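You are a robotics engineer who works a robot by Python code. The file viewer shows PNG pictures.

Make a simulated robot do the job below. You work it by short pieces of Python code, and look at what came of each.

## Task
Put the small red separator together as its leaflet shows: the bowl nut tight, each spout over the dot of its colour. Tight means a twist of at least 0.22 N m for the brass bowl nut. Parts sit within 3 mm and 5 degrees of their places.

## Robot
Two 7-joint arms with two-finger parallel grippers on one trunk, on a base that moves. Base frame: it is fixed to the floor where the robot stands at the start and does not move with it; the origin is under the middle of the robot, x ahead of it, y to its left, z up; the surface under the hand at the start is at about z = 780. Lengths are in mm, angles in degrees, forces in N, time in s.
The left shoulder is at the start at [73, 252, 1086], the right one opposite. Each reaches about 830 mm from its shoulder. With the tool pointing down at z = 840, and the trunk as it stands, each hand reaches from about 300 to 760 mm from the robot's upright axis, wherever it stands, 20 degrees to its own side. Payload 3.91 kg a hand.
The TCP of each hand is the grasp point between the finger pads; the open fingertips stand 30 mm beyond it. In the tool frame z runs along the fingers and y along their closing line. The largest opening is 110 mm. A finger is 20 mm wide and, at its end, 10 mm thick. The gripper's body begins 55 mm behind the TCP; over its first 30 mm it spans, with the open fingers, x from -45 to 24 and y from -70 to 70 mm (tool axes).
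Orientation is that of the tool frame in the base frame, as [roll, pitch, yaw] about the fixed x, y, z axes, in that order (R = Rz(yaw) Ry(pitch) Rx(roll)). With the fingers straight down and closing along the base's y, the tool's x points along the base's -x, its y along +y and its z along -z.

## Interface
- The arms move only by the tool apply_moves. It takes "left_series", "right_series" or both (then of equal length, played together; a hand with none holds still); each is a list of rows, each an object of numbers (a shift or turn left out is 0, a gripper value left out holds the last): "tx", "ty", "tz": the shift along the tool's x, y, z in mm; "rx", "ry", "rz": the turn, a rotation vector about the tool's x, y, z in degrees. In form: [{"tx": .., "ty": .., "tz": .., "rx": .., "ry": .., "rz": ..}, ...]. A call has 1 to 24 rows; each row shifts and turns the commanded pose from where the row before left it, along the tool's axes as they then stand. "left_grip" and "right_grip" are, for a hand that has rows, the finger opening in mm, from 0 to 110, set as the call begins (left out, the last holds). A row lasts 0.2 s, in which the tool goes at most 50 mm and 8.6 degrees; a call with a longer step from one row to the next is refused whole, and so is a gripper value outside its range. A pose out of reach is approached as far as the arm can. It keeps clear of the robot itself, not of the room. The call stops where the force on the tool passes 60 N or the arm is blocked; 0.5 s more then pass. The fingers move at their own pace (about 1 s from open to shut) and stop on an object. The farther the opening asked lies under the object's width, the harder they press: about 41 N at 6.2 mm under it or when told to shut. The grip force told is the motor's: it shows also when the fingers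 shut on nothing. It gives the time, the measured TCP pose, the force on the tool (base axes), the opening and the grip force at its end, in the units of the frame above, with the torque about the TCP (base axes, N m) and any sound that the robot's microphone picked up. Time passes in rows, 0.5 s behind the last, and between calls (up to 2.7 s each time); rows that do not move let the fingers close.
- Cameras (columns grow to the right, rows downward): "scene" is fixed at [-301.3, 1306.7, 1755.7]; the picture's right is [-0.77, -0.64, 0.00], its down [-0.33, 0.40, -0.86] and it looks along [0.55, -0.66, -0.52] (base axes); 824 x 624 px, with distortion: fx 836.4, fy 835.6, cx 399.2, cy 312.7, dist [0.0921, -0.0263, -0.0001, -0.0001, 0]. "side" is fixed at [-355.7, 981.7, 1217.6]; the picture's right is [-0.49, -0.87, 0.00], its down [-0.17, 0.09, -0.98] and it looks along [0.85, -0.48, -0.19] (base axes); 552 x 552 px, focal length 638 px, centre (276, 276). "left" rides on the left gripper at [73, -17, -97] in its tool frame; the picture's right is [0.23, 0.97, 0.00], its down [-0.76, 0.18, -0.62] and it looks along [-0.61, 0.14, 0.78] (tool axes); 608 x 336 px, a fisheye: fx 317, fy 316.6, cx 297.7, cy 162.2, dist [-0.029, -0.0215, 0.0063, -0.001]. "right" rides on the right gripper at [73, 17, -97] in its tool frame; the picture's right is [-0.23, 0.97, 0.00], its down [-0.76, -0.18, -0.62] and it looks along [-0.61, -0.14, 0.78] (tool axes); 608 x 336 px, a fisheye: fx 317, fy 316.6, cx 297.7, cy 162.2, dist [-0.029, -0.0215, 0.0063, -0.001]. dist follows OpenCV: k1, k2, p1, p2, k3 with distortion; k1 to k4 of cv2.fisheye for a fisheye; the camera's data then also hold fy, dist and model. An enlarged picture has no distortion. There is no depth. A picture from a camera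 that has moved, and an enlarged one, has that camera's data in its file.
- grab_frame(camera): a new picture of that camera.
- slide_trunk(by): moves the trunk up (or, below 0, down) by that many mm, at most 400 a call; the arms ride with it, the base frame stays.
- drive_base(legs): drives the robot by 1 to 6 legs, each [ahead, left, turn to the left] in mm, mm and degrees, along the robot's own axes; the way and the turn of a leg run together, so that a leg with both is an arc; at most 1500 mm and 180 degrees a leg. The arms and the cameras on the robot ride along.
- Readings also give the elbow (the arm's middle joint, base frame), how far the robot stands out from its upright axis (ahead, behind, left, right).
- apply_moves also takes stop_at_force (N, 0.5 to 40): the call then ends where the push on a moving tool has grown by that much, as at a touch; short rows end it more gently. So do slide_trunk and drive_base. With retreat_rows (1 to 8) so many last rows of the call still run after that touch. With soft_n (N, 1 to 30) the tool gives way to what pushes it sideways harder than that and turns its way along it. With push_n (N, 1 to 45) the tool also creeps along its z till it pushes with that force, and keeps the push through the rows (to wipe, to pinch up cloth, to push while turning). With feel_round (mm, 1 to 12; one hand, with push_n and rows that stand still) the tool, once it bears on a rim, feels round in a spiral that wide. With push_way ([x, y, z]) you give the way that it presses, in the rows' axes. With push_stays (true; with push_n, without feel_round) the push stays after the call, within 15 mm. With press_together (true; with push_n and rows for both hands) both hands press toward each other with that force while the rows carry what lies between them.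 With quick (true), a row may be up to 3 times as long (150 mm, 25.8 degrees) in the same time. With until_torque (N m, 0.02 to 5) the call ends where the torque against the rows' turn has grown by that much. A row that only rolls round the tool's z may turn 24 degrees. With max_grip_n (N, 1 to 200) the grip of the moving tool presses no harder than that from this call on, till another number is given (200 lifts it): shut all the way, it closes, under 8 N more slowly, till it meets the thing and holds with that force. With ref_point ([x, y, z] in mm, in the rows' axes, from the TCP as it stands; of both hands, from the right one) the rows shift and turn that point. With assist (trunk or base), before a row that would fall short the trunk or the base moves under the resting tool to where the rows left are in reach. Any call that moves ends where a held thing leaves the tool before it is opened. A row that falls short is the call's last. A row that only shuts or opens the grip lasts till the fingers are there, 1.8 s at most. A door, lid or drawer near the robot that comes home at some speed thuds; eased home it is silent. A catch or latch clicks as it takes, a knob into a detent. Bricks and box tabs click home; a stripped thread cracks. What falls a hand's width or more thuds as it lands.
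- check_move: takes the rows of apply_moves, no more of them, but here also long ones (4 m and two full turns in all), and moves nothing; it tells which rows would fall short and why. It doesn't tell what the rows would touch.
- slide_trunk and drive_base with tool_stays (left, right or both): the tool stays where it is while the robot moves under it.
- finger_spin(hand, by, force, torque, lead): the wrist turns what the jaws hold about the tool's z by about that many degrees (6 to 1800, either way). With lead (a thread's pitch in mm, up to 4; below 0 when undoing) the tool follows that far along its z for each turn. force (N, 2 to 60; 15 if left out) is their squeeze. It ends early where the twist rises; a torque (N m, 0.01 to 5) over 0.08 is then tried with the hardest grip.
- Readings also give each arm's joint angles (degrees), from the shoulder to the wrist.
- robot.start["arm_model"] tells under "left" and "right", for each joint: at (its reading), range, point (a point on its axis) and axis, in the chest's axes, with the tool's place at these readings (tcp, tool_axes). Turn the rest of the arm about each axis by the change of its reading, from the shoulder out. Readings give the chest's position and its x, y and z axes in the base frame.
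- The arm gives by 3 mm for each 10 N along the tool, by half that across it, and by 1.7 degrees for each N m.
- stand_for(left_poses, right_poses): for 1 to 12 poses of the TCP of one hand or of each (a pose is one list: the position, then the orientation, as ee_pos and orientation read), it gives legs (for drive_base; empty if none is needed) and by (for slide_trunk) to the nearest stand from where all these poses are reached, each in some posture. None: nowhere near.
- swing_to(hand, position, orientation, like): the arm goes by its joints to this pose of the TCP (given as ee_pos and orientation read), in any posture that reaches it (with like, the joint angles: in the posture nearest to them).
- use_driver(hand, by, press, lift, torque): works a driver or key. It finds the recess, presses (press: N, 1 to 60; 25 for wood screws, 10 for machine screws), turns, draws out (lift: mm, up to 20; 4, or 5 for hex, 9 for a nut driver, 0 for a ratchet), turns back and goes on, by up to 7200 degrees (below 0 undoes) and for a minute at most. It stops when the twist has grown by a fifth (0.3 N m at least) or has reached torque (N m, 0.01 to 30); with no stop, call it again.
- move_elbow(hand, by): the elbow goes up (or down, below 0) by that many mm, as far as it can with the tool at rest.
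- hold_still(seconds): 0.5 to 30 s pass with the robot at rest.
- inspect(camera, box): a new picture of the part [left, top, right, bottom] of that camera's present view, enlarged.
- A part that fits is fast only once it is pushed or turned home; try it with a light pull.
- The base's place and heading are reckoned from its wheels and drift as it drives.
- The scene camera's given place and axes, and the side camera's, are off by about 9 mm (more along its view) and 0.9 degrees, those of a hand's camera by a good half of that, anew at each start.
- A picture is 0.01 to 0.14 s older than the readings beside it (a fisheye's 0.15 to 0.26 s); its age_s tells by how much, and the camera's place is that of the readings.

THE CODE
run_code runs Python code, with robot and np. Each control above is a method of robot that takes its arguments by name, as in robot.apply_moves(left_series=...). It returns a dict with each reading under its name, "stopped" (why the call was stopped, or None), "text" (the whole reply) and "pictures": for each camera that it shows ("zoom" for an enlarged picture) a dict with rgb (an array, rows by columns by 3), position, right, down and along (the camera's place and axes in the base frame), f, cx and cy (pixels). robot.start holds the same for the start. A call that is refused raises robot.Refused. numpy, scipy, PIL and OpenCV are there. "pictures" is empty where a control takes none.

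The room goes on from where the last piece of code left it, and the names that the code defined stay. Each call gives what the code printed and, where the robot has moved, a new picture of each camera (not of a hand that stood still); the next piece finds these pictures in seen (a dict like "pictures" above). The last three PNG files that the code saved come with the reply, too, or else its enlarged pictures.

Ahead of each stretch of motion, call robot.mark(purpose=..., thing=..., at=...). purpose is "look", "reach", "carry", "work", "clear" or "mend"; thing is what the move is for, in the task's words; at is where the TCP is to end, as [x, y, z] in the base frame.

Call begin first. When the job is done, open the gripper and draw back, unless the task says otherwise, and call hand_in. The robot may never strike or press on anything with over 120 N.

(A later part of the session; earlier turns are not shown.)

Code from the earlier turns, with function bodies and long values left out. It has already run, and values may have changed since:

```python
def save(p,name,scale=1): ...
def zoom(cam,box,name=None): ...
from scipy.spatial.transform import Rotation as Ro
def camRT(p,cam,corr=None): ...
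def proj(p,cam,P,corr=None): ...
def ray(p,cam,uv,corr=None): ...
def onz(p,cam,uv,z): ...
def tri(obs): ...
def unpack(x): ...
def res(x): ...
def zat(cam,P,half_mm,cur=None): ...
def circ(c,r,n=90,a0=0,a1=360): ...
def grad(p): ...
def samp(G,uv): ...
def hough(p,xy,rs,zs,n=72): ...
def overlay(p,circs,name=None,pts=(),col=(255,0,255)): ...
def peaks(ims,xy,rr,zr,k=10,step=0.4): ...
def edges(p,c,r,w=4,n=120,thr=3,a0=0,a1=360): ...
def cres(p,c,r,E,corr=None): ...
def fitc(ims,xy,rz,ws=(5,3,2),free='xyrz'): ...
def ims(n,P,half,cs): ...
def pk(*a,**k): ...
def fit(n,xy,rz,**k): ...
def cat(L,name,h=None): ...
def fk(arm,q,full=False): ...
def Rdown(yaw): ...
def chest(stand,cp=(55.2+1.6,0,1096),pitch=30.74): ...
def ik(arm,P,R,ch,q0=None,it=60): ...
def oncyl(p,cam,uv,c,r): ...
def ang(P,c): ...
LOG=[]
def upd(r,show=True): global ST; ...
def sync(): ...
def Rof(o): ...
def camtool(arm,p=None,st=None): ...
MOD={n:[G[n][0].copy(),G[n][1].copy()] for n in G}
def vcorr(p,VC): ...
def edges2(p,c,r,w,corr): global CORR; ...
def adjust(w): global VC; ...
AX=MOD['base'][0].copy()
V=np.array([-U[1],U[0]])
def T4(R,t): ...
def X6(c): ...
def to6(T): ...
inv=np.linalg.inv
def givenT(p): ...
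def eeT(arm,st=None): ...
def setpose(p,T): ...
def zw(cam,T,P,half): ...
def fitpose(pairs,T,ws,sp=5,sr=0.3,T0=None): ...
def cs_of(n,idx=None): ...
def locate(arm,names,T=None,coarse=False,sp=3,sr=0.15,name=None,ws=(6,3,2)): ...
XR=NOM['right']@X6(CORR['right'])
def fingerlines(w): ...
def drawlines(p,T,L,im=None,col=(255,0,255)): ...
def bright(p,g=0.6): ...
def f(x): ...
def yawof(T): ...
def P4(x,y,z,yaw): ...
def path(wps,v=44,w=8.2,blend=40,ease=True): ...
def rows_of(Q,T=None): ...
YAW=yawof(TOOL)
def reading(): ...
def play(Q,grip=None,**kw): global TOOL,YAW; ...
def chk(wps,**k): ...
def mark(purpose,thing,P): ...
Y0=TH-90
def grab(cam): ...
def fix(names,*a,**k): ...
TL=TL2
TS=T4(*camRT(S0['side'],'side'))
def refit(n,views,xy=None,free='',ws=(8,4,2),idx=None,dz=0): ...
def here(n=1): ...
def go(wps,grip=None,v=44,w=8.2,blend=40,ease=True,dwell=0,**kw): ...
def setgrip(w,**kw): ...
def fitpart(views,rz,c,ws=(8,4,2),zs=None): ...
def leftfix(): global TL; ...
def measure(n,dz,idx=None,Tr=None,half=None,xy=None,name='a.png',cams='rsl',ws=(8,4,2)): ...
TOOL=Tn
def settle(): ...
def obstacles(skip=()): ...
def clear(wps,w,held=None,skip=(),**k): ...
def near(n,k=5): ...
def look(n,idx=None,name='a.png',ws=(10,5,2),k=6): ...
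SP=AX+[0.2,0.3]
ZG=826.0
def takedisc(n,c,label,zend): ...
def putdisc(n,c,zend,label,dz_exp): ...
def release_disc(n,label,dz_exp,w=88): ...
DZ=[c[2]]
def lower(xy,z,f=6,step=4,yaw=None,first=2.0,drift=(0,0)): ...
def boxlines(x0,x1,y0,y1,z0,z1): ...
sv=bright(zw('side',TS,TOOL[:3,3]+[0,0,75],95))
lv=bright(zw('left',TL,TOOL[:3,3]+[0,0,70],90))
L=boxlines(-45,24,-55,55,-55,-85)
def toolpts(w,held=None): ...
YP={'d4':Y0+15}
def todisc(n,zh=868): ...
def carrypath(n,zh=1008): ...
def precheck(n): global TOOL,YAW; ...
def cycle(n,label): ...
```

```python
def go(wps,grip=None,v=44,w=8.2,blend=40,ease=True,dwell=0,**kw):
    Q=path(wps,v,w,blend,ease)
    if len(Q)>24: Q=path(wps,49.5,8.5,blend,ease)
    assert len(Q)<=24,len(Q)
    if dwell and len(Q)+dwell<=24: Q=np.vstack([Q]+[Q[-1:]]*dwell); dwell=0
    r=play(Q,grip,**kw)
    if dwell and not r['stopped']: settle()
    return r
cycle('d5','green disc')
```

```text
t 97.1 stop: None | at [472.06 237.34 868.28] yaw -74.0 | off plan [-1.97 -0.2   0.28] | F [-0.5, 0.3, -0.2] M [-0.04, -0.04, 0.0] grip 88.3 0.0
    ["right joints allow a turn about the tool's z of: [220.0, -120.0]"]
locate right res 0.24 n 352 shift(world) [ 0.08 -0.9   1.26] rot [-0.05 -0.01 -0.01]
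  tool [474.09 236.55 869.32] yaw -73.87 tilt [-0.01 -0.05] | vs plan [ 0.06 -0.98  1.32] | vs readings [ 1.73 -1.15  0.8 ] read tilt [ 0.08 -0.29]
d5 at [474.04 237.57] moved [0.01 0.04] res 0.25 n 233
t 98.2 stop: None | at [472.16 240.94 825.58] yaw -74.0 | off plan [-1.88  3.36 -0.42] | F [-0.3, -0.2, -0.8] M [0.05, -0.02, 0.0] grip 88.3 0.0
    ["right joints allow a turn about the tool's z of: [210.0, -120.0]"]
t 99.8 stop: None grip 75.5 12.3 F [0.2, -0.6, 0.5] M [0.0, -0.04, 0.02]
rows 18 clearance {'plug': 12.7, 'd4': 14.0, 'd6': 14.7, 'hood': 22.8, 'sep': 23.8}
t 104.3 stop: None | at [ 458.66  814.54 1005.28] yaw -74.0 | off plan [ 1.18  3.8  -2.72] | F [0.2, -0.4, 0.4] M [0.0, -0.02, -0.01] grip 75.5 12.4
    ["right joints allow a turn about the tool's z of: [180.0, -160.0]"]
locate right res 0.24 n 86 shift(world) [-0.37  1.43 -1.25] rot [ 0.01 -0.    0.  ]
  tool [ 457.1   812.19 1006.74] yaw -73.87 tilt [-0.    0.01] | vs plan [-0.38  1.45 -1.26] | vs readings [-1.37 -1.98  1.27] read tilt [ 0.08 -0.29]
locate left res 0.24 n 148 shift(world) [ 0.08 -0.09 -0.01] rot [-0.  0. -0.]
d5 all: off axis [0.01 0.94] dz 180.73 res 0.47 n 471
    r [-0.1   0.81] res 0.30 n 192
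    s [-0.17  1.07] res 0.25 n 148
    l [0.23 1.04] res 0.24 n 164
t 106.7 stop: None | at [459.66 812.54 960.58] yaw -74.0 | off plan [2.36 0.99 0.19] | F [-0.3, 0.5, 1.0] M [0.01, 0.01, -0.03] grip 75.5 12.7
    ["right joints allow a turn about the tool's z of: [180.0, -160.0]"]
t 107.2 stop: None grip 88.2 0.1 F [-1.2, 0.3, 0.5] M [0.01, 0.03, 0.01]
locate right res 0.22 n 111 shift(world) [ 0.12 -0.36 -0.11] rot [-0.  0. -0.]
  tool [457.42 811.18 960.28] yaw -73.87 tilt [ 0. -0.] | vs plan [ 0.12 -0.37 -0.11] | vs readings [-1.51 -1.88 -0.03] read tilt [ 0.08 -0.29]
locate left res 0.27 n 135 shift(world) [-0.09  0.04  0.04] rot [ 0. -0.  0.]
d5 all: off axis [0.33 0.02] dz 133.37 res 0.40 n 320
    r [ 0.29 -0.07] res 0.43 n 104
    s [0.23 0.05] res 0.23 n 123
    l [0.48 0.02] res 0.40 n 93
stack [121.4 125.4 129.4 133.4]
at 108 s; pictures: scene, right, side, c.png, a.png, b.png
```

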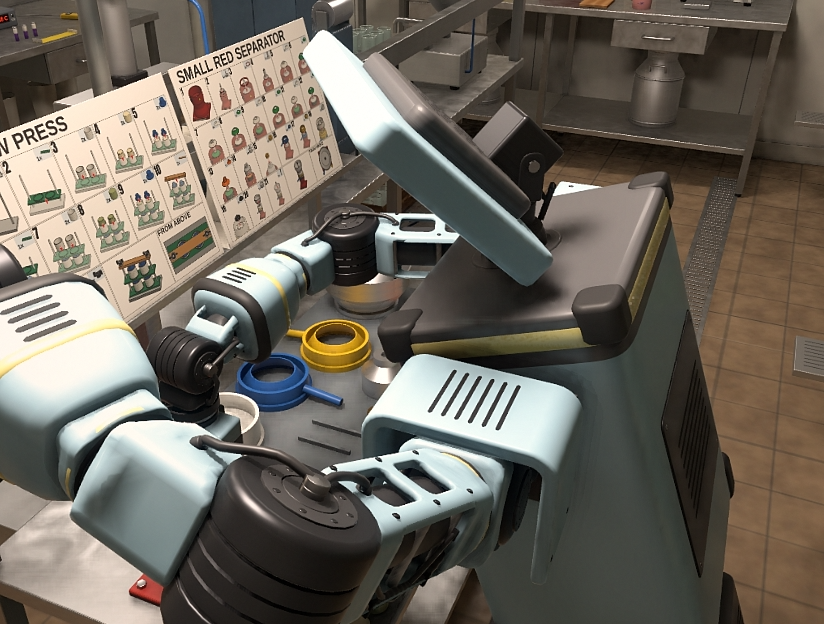

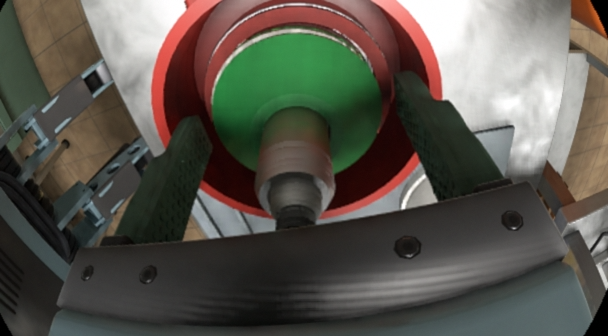

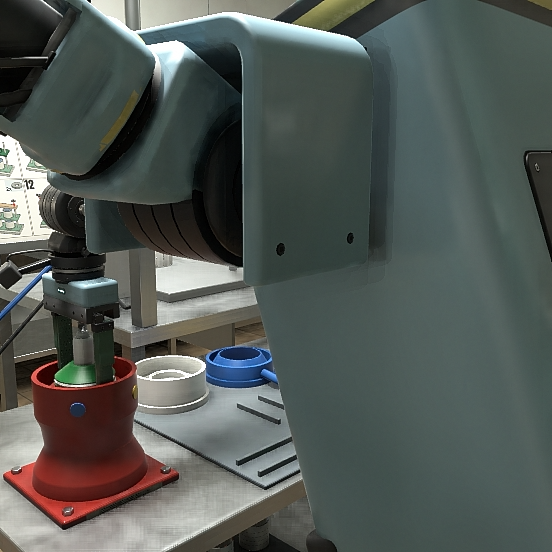

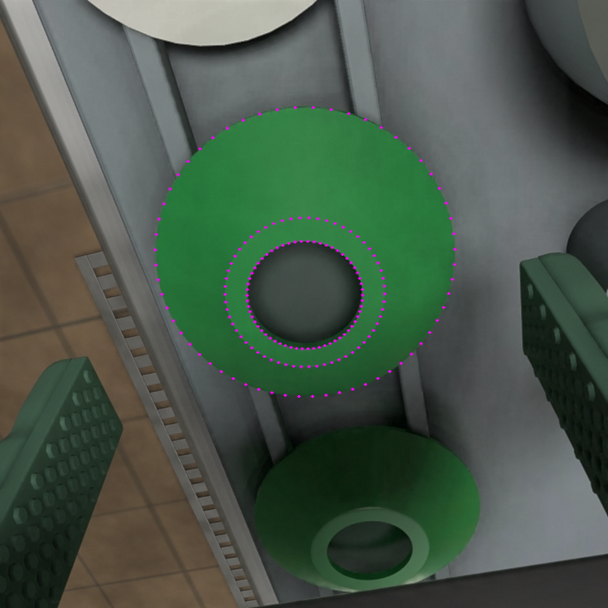

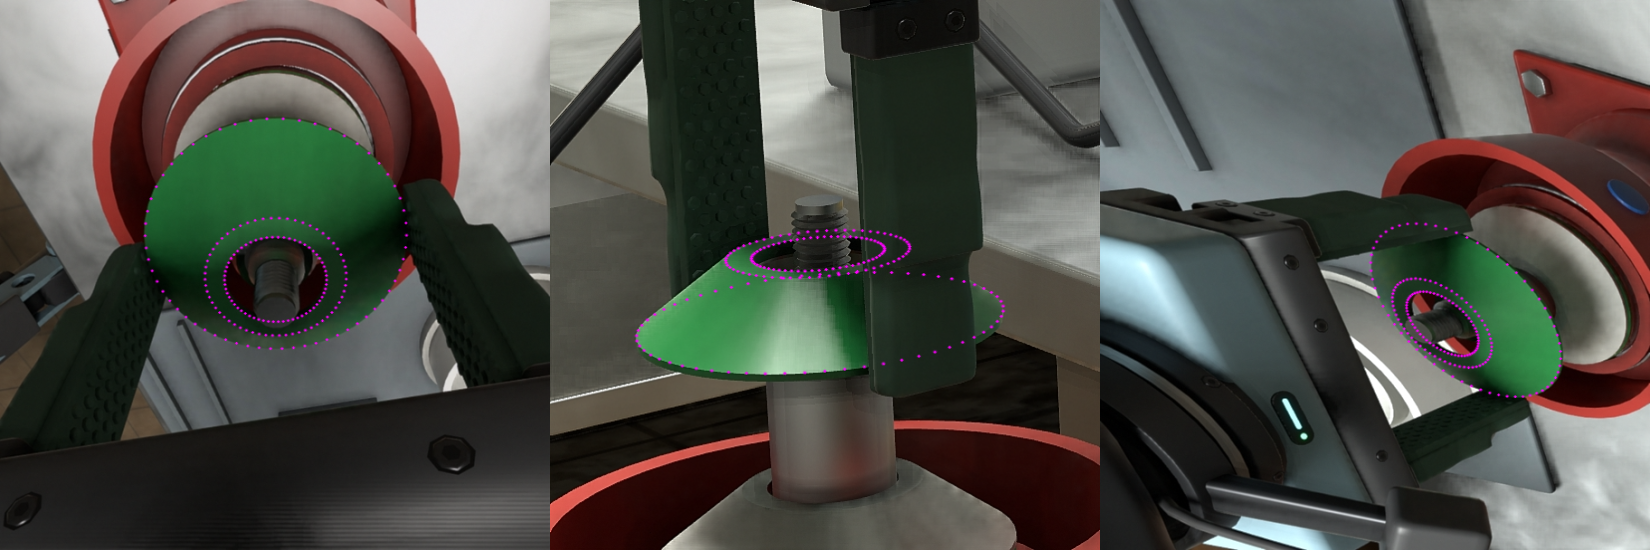

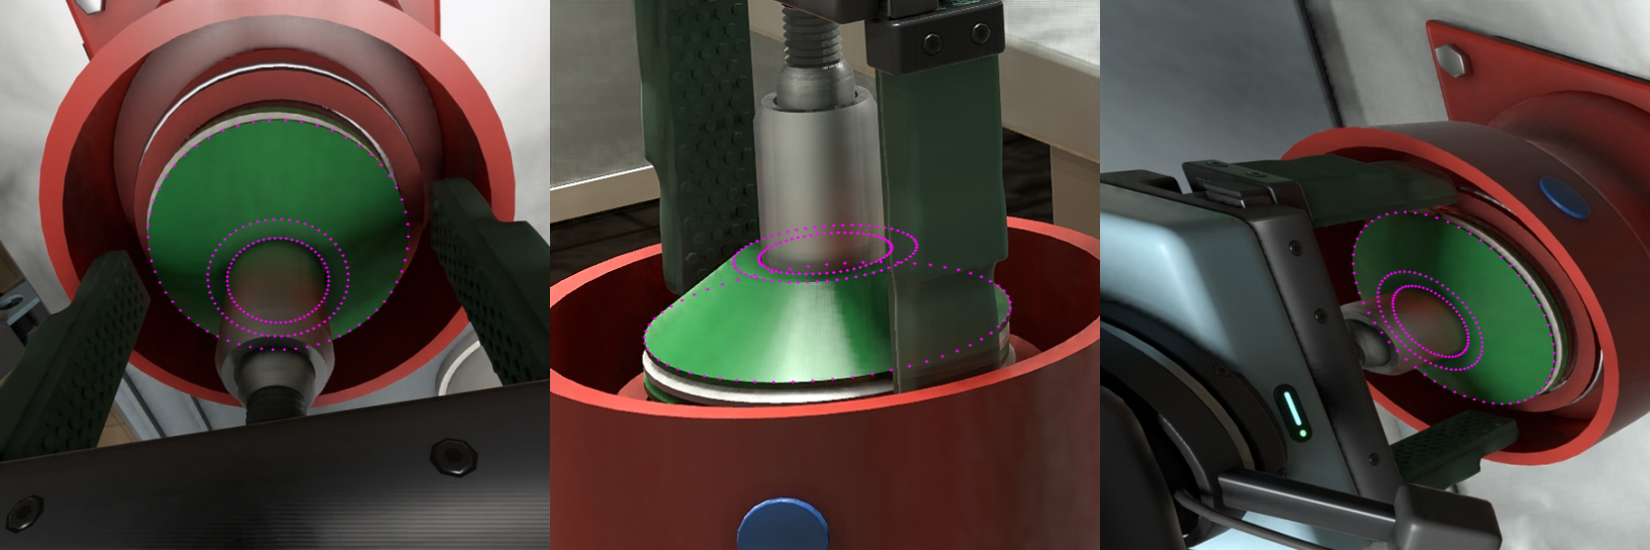

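```python
cycle('d4','white disc')
```

```text
t 111.8 stop: None | at [448.66 324.64 869.28] yaw -59.0 | off plan [-0.39  0.61  1.28] | F [-1.3, 0.4, 1.2] M [-0.01, -0.01, 0.01] grip 88.2 0.0
    ["right joints allow a turn about the tool's z of: [210.0, -130.0]"]
locate right res 0.37 n 215 shift(world) [-0.29 -1.59  0.6 ] rot [ 0.01 -0.05 -0.01]
  tool [448.67 322.42 868.59] yaw -58.90 tilt [-0.04 -0.  ] | vs plan [-0.38 -1.6   0.59] | vs readings [ 0.68 -1.88 -0.44] read tilt [-0.09 -0.05]
d4 at [449.03 324.28] moved [-0.02  0.26] res 0.25 n 248
t 113.1 stop: None | at [447.76 327.24 826.28] yaw -59.0 | off plan [-1.28  2.95  0.28] | F [-0.6, -0.5, 0.7] M [0.01, -0.04, 0.02] grip 88.2 0.0
    ["right joints allow a turn about the tool's z of: [210.0, -130.0]"]
t 115.0 stop: None grip 72.7 12.4 F [0.4, 0.5, -0.4] M [0.01, 0.01, -0.01]
rows 16 clearance {'hood': 15.2, 'sep': 22.4}
t 119.1 stop: None | at [ 458.06  813.04 1006.28] yaw -73.7 | off plan [ 0.58  2.3  -1.72] | F [0.2, -0.7, 0.2] M [0.0, 0.0, -0.03] grip 72.7 12.7
    ["right joints allow a turn about the tool's z of: [180.0, -160.0]"]
locate right res 0.24 n 88 shift(world) [-0.    0.15 -0.04] rot [-0.  0.  0.]
  tool [ 457.48  810.88 1007.96] yaw -73.87 tilt [ 0. -0.] | vs plan [ 0.    0.15 -0.04] | vs readings [-0.35 -2.27  0.65] read tilt [ 0.14 -0.48]
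locate left res 0.23 n 158 shift(world) [ 0.05  0.01 -0.01] rot [-0.  0. -0.]
d4 all: off axis [0.22 0.26] dz 181.40 res 0.47 n 502
    r [0.15 0.03] res 0.28 n 209
    s [0.1  0.39] res 0.23 n 145
    l [0.35 0.39] res 0.24 n 196
t 122.0 stop: stopped in row 10 (right hand): the force on the tool changed by as much as was asked; the commanded pose now lies on the row's line, as far along as the tool got | at [457.06 813.54 964.78] yaw -73.7 | off plan [-0.4   2.61  0.41] | F [-0.5, 0.7, 0.2] M [-0.03, -0.01, 0.03] grip 72.7 11.9
    ["right joints allow a turn about the tool's z of: [180.0, -160.0]", "stopped in row 10 (right hand): the force on the tool changed by as much as was asked; the commanded pose now lies on the row's line, as far along as the tool got"]
t 122.5 stop: None grip 87.9 0.0 F [0.1, 0.1, 0.2] M [-0.01, 0.05, 0.04]
locate right res 0.25 n 111 shift(world) [ 0.47 -1.73  0.86] rot [-0.02  0.01  0.01]
  tool [457.54 811.78 965.66] yaw -73.87 tilt [ 0.01 -0.02] | vs plan [ 0.49 -1.76  0.88] | vs readings [ 0.39 -1.64  0.89] read tilt [ 0.14 -0.48]
locate left res 0.39 n 145 shift(world) [ 0.04 -0.11 -0.06] rot [0.   0.01 0.  ]
d4 all: off axis [0.37 0.96] dz 137.32 res 0.37 n 380
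    r [0.35 0.81] res 0.37 n 124
    s [0.31 1.05] res 0.20 n 117
    l [0.38 1.04] res 0.30 n 145
stack [121.4 125.4 129.4 133.4 137.3]
at 123 s; pictures: scene, right, side, c.png, a.png, b.png
```

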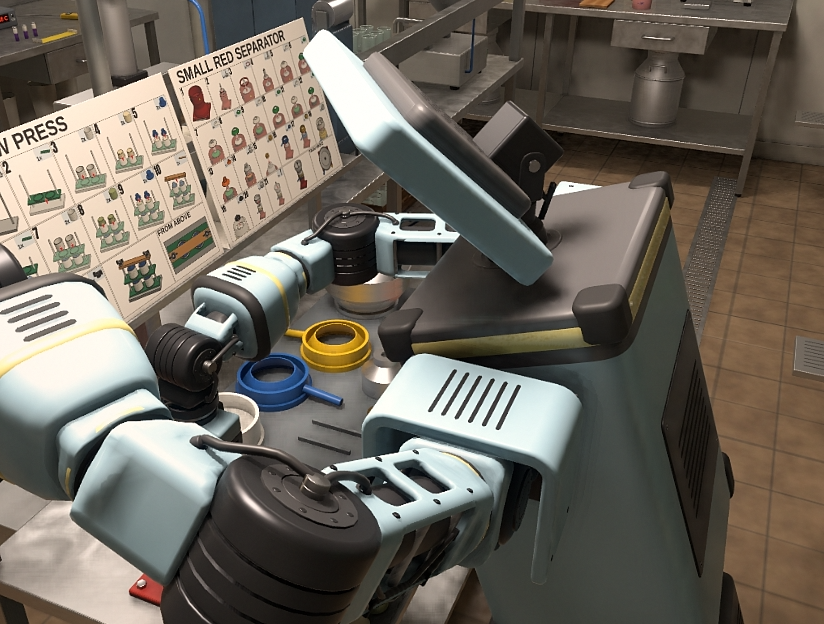

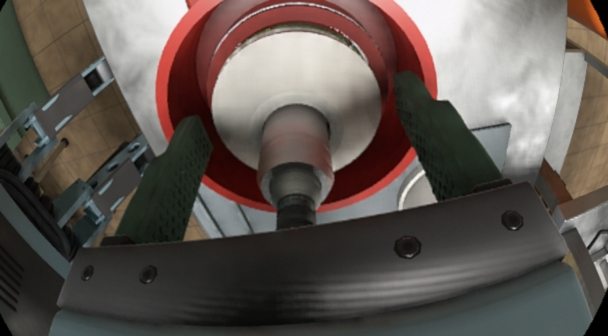

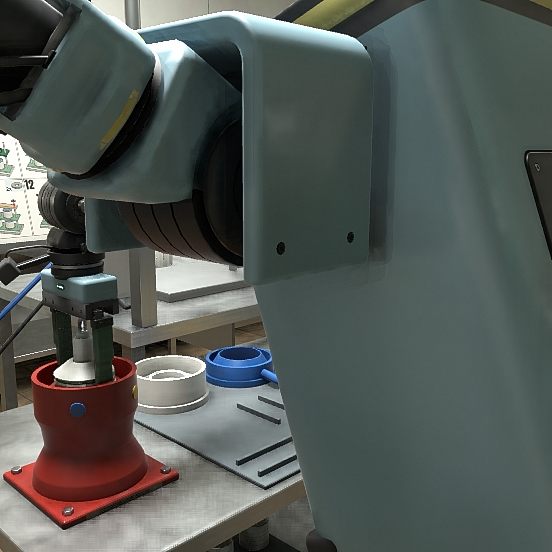

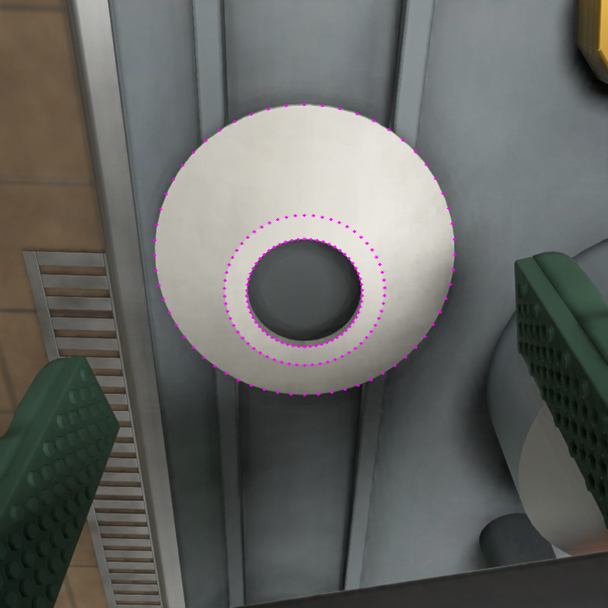

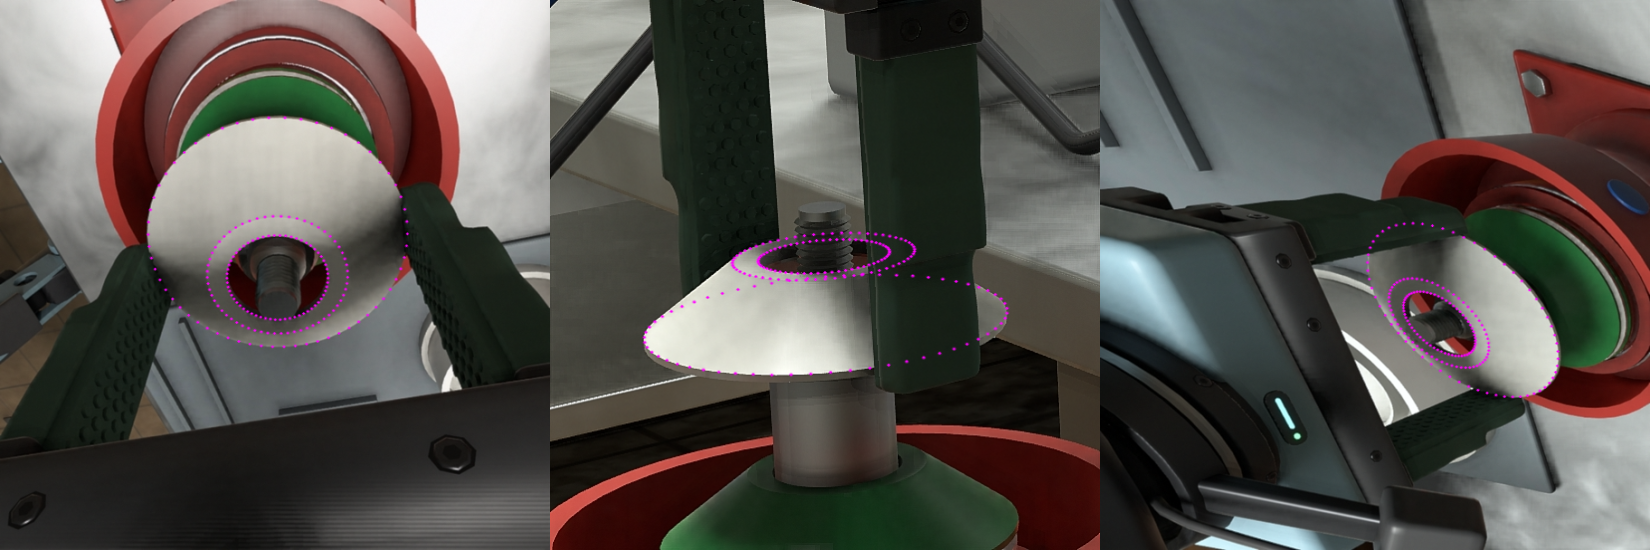

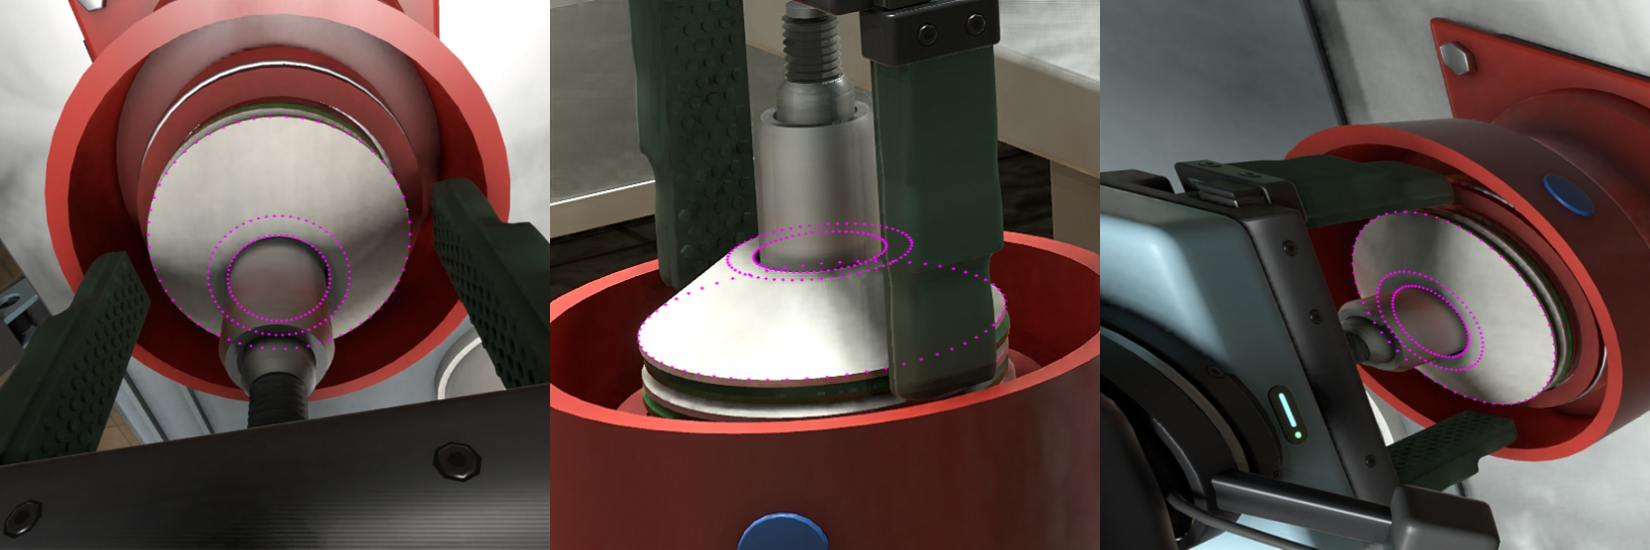

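```python
cycle('d6','green disc')
```

```text
t 127.9 stop: None | at [499.86 152.14 869.88] yaw -74.2 | off plan [0.79 1.1  1.88] | F [0.0, -0.3, 0.4] M [-0.01, -0.05, 0.0] grip 87.9 0.1
    ["right joints allow a turn about the tool's z of: [240.0, -100.0]"]
locate right res 0.23 n 200 shift(world) [ 1.42 -0.33  0.72] rot [-0.    0.03  0.05]
  tool [500.54 150.71 868.72] yaw -73.89 tilt [0.05 0.  ] | vs plan [ 1.48 -0.33  0.72] | vs readings [ 0.93 -1.2  -0.46] read tilt [ 0.22 -0.04]
d6 at [498.82 151.03] moved [-0.25 -0.01] res 0.24 n 235
t 129.2 stop: None | at [496.96 151.64 827.88] yaw -74.2 | off plan [-1.86  0.61  1.88] | F [-1.4, -0.4, 0.8] M [-0.01, 0.0, -0.01] grip 87.9 0.1
    ["right joints allow a turn about the tool's z of: [240.0, -100.0]"]
t 130.9 stop: None grip 75.2 12.4 F [-0.3, 0.0, 0.4] M [-0.01, 0.0, -0.05]
rows 20 clearance {'d7': 14.6, 'sep': 23.8}
t 135.8 stop: None | at [ 456.76  812.44 1006.78] yaw -74.2 | off plan [-0.72  1.7  -1.22] | F [-0.3, -0.4, 0.4] M [0.01, 0.03, 0.01] grip 75.2 12.2
    ["right joints allow a turn about the tool's z of: [180.0, -160.0]"]
locate right res 0.23 n 93 shift(world) [-1.1   0.51 -0.16] rot [ 0.01 -0.01 -0.  ]
  tool [ 456.36  811.26 1007.83] yaw -73.88 tilt [-0.01  0.01] | vs plan [-1.12  0.52 -0.17] | vs readings [-0.66 -1.23  0.92] read tilt [ 0.22 -0.04]
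locate left res 0.24 n 159 shift(world) [-0.05  0.07  0.08] rot [ 0.   -0.01  0.  ]
d6 all: off axis [-0.96  0.84] dz 180.72 res 0.29 n 451
    r [-0.98  0.85] res 0.31 n 201
    s [-1.14  0.38] res 0.26 n 148
    l [-0.89  0.88] res 0.28 n 167
t 138.0 stop: None | at [459.56 811.04 968.18] yaw -74.2 | off plan [ 2.03  0.31 -0.14] | F [-0.3, -1.4, 0.0] M [0.02, 0.0, 0.01] grip 75.2 11.8
    ["right joints allow a turn about the tool's z of: [180.0, -160.0]"]
t 138.5 stop: None grip 88.3 0.1 F [0.0, 0.5, -0.1] M [0.0, 0.0, 0.03]
locate right res 0.23 n 114 shift(world) [ 0.1  -0.76  0.19] rot [-0.  0.  0.]
  tool [457.64 809.96 968.52] yaw -73.87 tilt [ 0.01 -0.  ] | vs plan [ 0.11 -0.76  0.2 ] | vs readings [-1.33 -1.93  0.32] read tilt [ 0.22 -0.04]
locate left res 0.29 n 132 shift(world) [ 0.02 -0.04 -0.01] rot [0.   0.   0.01]
d6 all: off axis [ 0.38 -0.23] dz 141.17 res 0.48 n 307
    r [ 0.36 -0.27] res 0.49 n 103
    s [ 0.28 -0.21] res 0.28 n 113
    l [ 0.53 -0.23] res 0.44 n 105
stack [121.4 125.4 129.4 133.4 137.3 141.2]
at 139 s; pictures: scene, right, side, c.png, a.png, b.png
```

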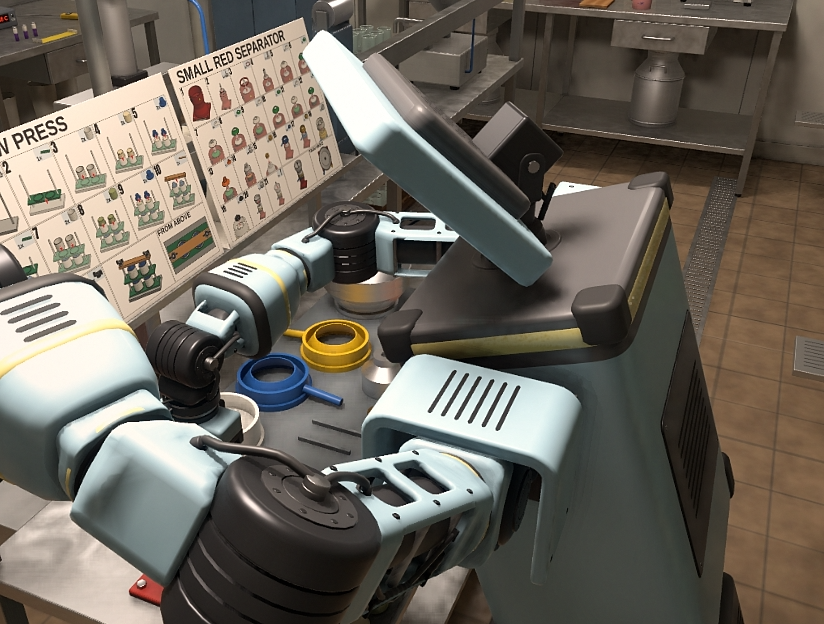

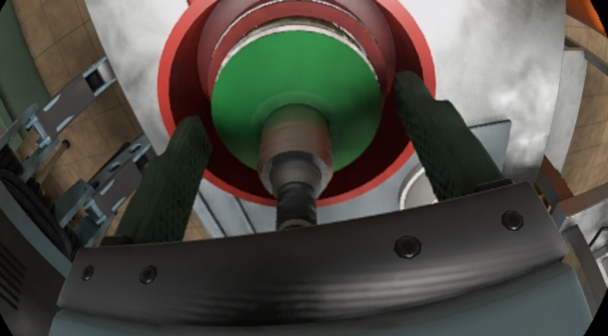

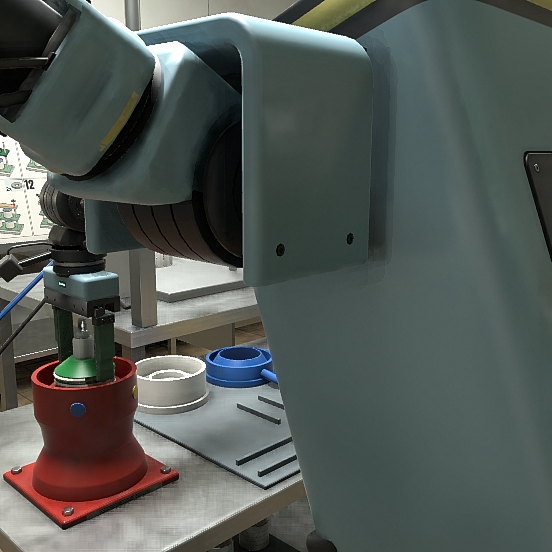

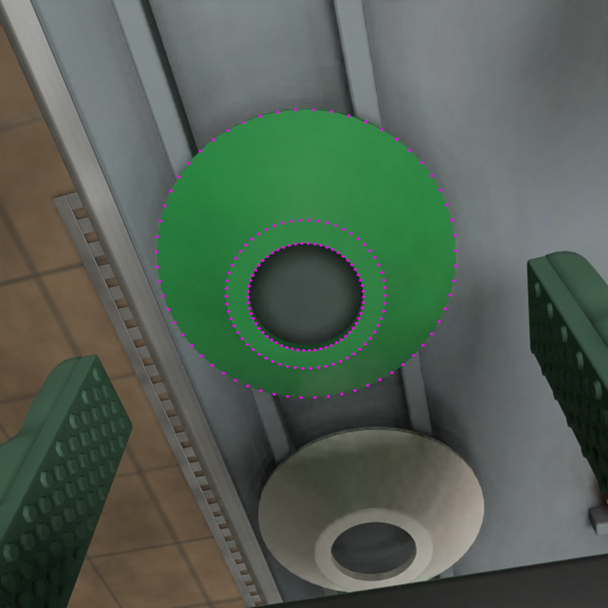

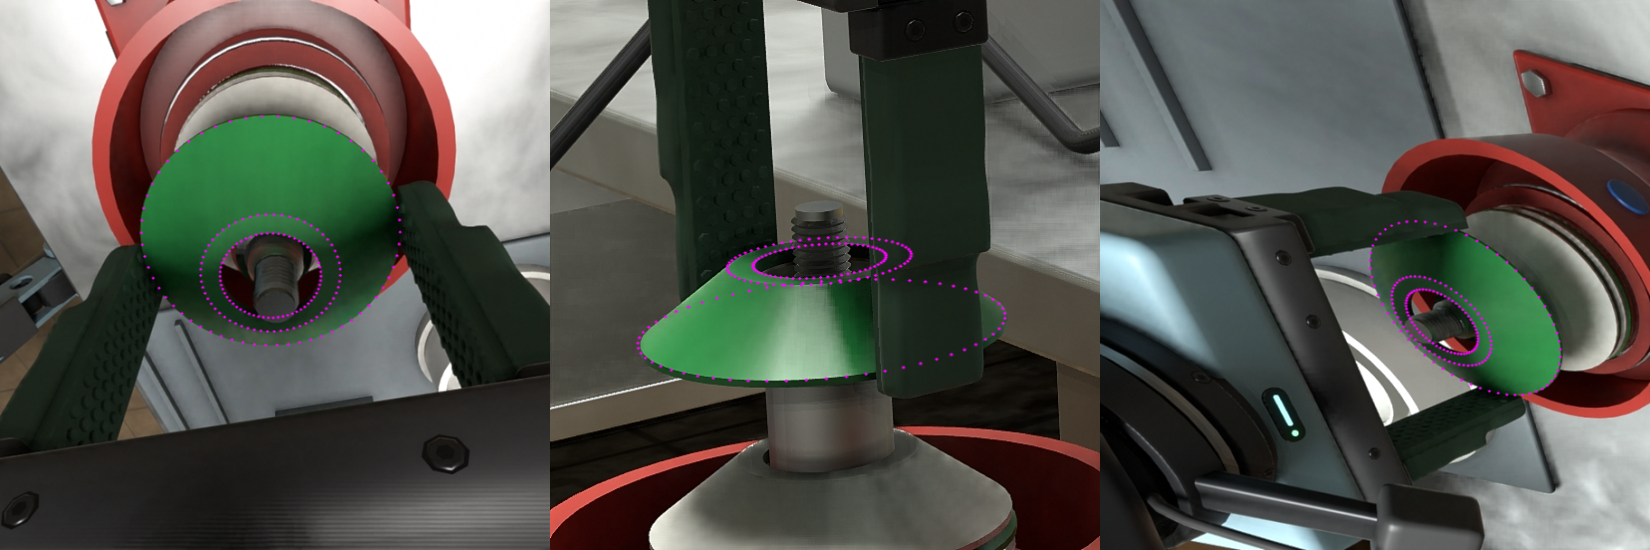

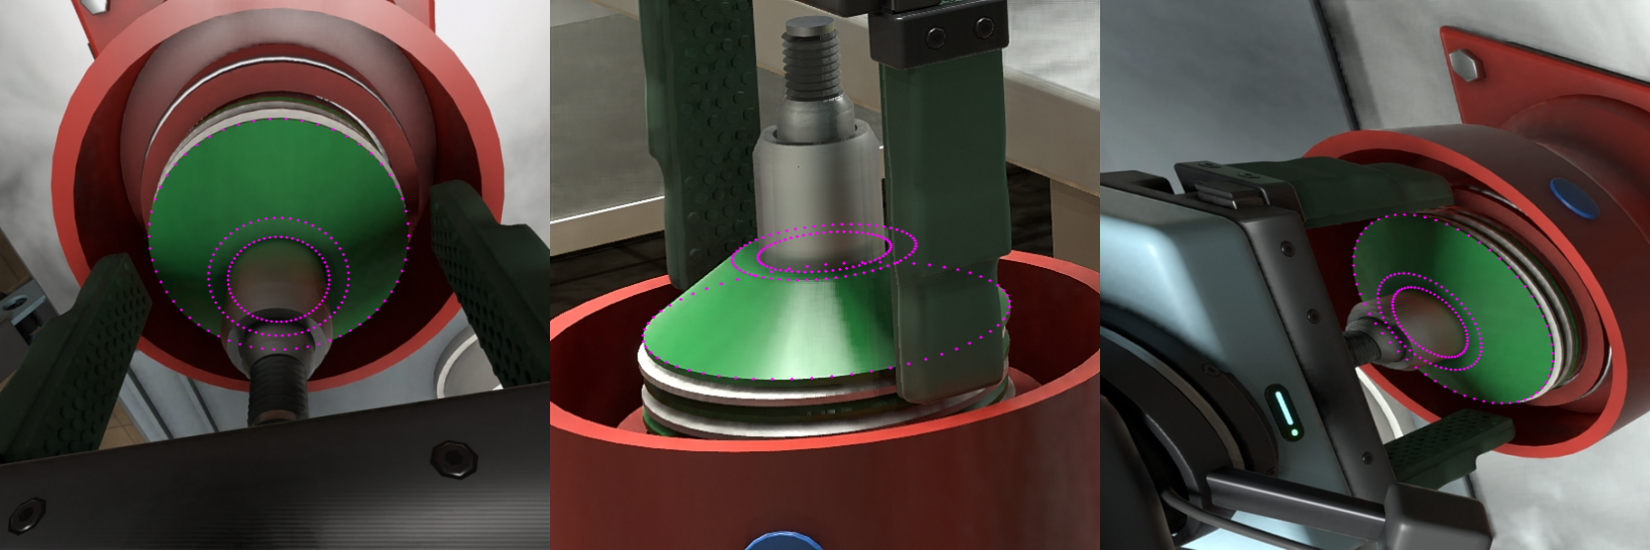

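```python
cycle('d7','white disc')
```

```text
t 144.1 stop: None | at [523.66  64.84 867.78] yaw -74.2 | off plan [-0.4   0.21 -0.22] | F [-0.6, 0.4, -0.3] M [0.0, 0.01, 0.0] grip 88.3 0.0
    ["right joints allow a turn about the tool's z of: [260.0, -80.0]"]
locate right res 0.25 n 377 shift(world) [ 0.95 -0.58  0.58] rot [ 0.08 -0.04  0.18]
  tool [524.95  64.17 868.48] yaw -74.03 tilt [0.08 0.08] | vs plan [ 0.89 -0.46  0.48] | vs readings [ 1.66 -1.54  0.06] read tilt [ 0.22 -0.04]
d7 at [523.99  64.62] moved [-0.07 -0.  ] res 0.22 n 239
t 145.7 stop: None | at [521.86  66.64 826.38] yaw -73.8 | off plan [-2.13  2.01  0.38] | F [-0.3, -0.4, 0.7] M [0.01, 0.0, -0.04] grip 88.3 0.0
    ["right joints allow a turn about the tool's z of: [250.0, -80.0]"]
t 147.4 stop: None grip 75.5 11.7 F [-1.2, -0.1, -0.5] M [0.04, -0.01, -0.03]
rows 22 clearance {'d8': 14.6, 'sep': 23.8}
t 152.5 stop: None | at [ 456.16  814.44 1005.28] yaw -73.6 | off plan [-1.32  3.7  -2.72] | F [0.1, -0.5, 0.4] M [-0.01, -0.02, 0.05] grip 75.5 11.9
    ["right joints allow a turn about the tool's z of: [180.0, -160.0]"]
locate right res 0.74 n 33 shift(world) [-2.46  1.06 -0.34] rot [ 0.01 -0.02 -0.01]
  tool [ 454.98  811.81 1007.65] yaw -73.88 tilt [-0.02  0.01] | vs plan [-2.5   1.07 -0.35] | vs readings [-0.51 -3.3   1.79] read tilt [-0.01 -0.32]
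locate left res 0.25 n 148 shift(world) [ 0.09 -0.01  0.05] rot [ 0. -0.  0.]
d7 all: off axis [-2.58  1.77] dz 181.18 res 0.42 n 304
    r [-2.57  1.77] res 0.27 n 236
    s [-3.55  1.37] res 0.71 n 43
    l [-3.83  3.56] res 0.22 n 192
Traceback (most recent call last):
  File "code55", line 2, in <module>
    cycle('d7','white disc')
    ~~~~~^^^^^^^^^^^^^^^^^^^
  File "code51", line 35, in cycle
    c=takedisc(n,c,label,zend); assert np.linalg.norm(c[:2]-SP)<3 and abs(c[2]-(TOOL[2,3]-ZG))<1.8
                                       ^^^^^^^^^^^^^^^^^^^^^^^^^^^^^^^^^^^^^^^^^^^^^^^^^^^^^^^^^^^
AssertionError
at 153 s; pictures: scene, right, side, c.png, a.png
```

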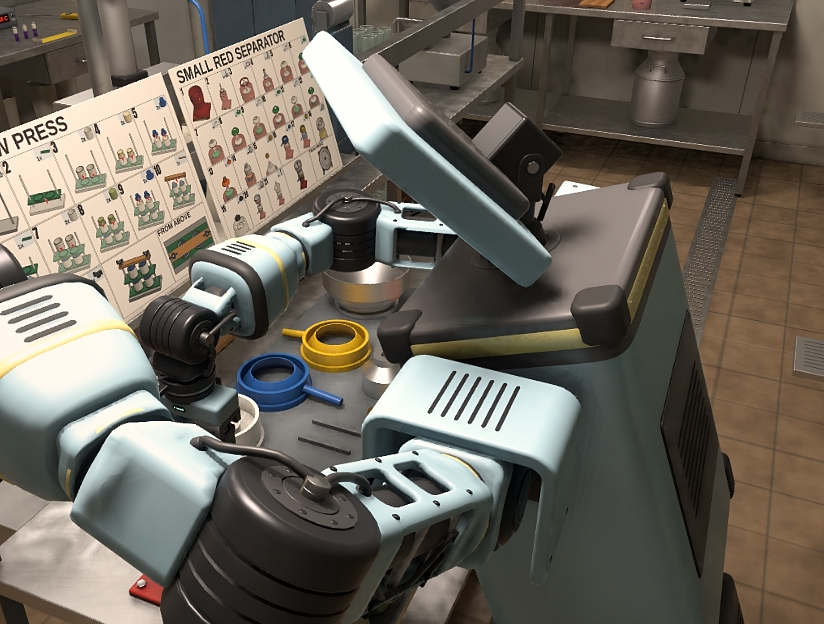

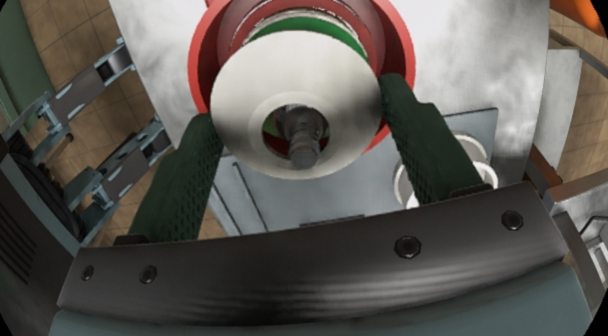

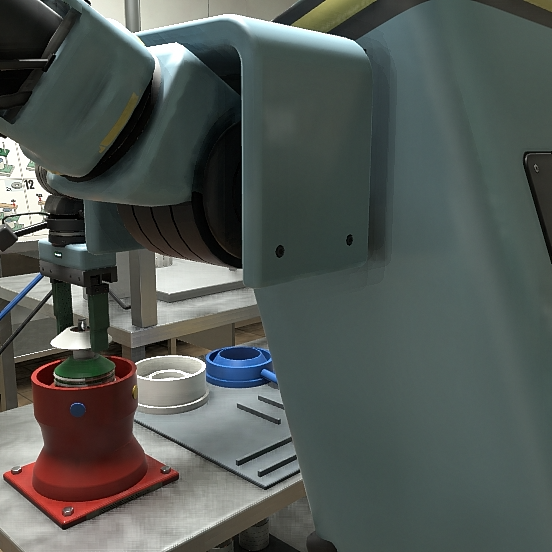

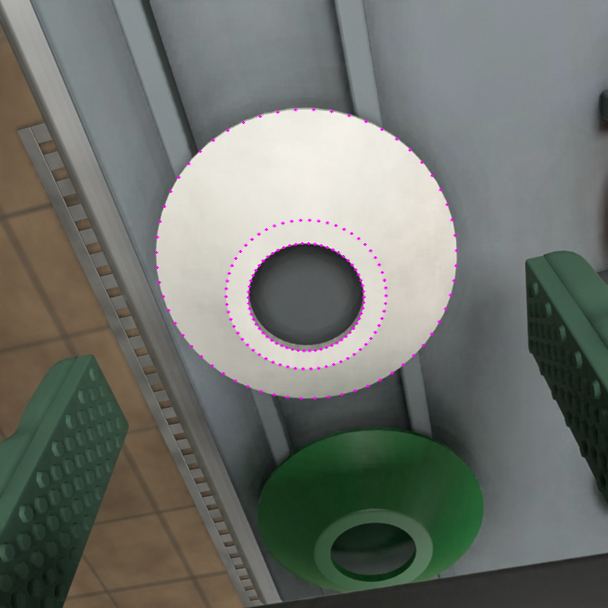

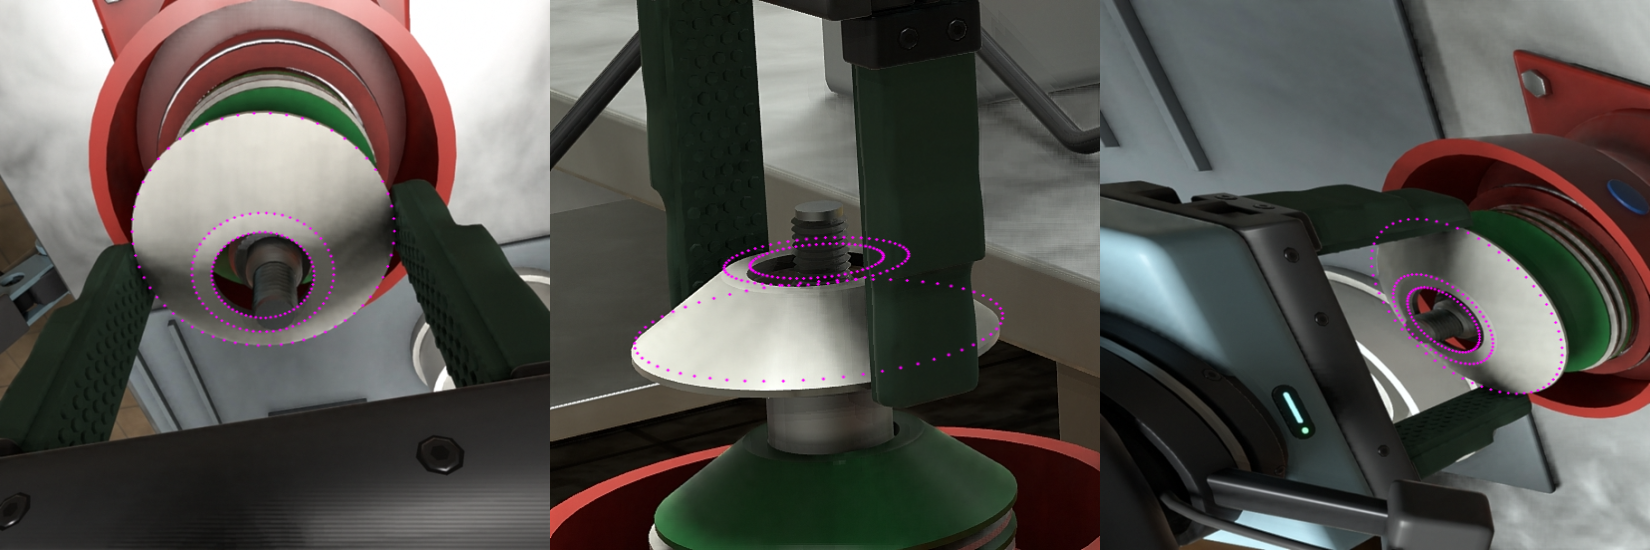

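```python
Tn=fix(['base'],ws=(14,8,4,2),sp=5,name='c.png')
c=measure('d7',TOOL[2,3]-ZG,xy=TOOL[:2,3],ws=(12,6,3,2))
# orientation of the commanded pose: weigh the readings, which are free of the image fits' small turns
ys=[(l['t'],yawof(T4(Rof(l['right_orientation']),[0,0,0]))) for l in LOG[-14:]]; print(np.round(ys,1).tolist())
```

```text
locate right res 0.26 n 93 shift(world) [-0.47  0.61 -1.28] rot [ 0. -0. -0.]
  tool [ 454.5   812.42 1006.37] yaw -73.88 tilt [-0.02  0.01] | vs plan [-0.48  0.61 -1.28] | vs readings [-0.98 -2.68  0.51] read tilt [-0.01 -0.32]
d7 all: off axis [-2.99  2.46] dz 179.73 res 0.50 n 498
    r [-3.07  2.26] res 0.26 n 215
    s [-3.4   2.72] res 0.28 n 147
    l [-2.81  2.55] res 0.26 n 198
[[123.1, -73.7], [127.9, -74.2], [129.2, -74.2], [130.9, -74.2], [135.8, -74.2], [138.0, -74.2], [138.5, -74.2], [139.0, -74.2], [144.1, -74.2], [144.6, -74.2], [145.7, -73.8], [147.4, -73.6], [152.5, -73.6], [153.0, -73.6]]
at 153 s; pictures: c.png, a.png
```

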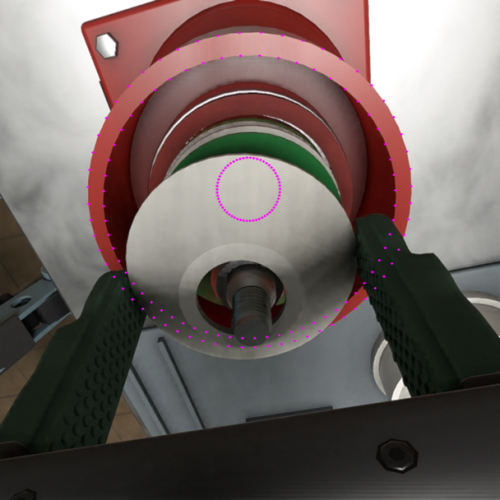

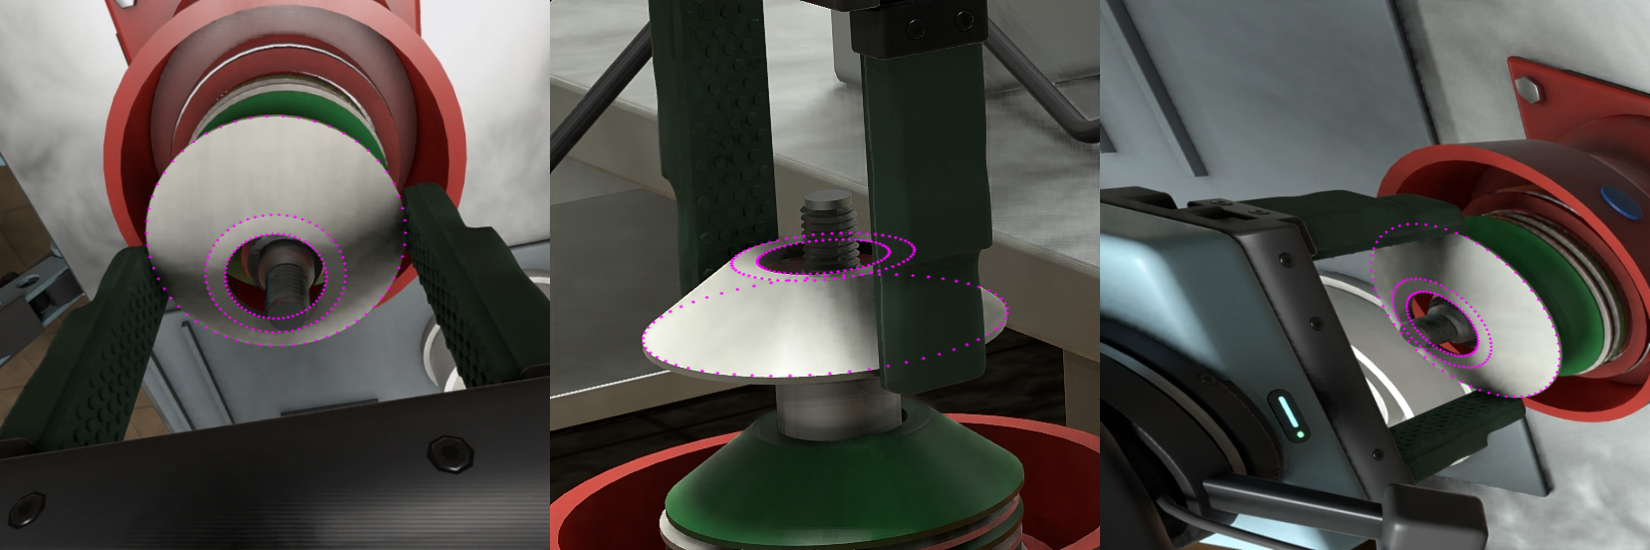

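```python
TOOL[:3,:3]=Ro.from_rotvec(np.radians([-0.08,0,0.18])).as_matrix()@TOOL[:3,:3]
TRUE=Tn.copy()
def fix(names,name=None,sp=3,sr=0.1,ws=(12,6,3,2),coarse=False):
    global TRUE
    grab('right')
    T=locate('right',names,T=TOOL@XR,sp=sp,sr=sr,name=name,ws=ws,coarse=coarse); TRUE=T@inv(XR)
    print('  tool',TRUE[:3,3],'vs plan',TRUE[:3,3]-TOOL[:3,3],'yaw %.2f'%yawof(TRUE))
    TOOL[:3,3]=TRUE[:3,3]
    return TRUE
_measure=measure
def measure(n,dz,**k): k.setdefault('Tr',TRUE); return _measure(n,dz,**k)
def look(n,idx=None,name='a.png',ws=(10,5,2),k=6):
    fix(near(n,k)); rz=MOD[n][1] if idx is None else MOD[n][1][list(idx)]
    v=zw('right',TRUE@XR,[*MOD[n][0],rz[:,1].mean()],rz[:,0].max()*1.3+15)
    c,e,m=fitpart([v],rz,[*MOD[n][0],0],ws,zs=1); print(n,'at',c[:2],'moved',c[:2]-MOD[n][0],'res %.2f n %d'%(e,m))
    if name: overlay(v,[([c[0],c[1],z],r) for r,z in rz],name)
    return c[:2],e,m
dz=DZ[-1]+4; zend=ZG+dz+1.0
r=lower(TOOL[:2,3]+SP-c[:2],zend,f=4,step=4,first=1.0)
assert TOOL[2,3]<zend+3
c=release_disc('d7','white disc',dz); DZ.append(c[2]); print(np.round(DZ,1))
```

```text
t 155.8 stop: stopped in row 10 (right hand): the force on the tool changed by as much as was asked; the commanded pose now lies on the row's line, as far along as the tool got | at [458.26 809.34 971.88] yaw -73.6 | off plan [ 0.56 -0.92 -0.29] | F [0.3, 0.5, 0.8] M [0.04, -0.04, 0.0] grip 75.5 12.5
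    ["right joints allow a turn about the tool's z of: [180.0, -160.0]", "stopped in row 10 (right hand): the force on the tool changed by as much as was asked; the commanded pose now lies on the row's line, as far along as the tool got"]
t 156.4 stop: None grip 88.1 0.1 F [-0.1, 0.0, 0.0] M [-0.01, 0.01, 0.01]
locate right res 0.23 n 116 shift(world) [-0.27 -0.42  0.8 ] rot [-0.  0.  0.]
  tool [457.99 808.91 972.69] vs plan [-0.27 -0.43  0.81] yaw -73.87
locate left res 0.30 n 159 shift(world) [-0.03  0.05 -0.01] rot [-0.   -0.01  0.  ]
d7 all: off axis [ 0.56 -0.96] dz 145.05 res 0.40 n 389
    r [ 0.55 -1.05] res 0.43 n 134
    s [ 0.39 -0.8 ] res 0.17 n 108
    l [ 0.64 -0.95] res 0.36 n 154
[121.4 125.4 129.4 133.4 137.3 141.2 145.1]
at 157 s; pictures: scene, right, side, b.png
```

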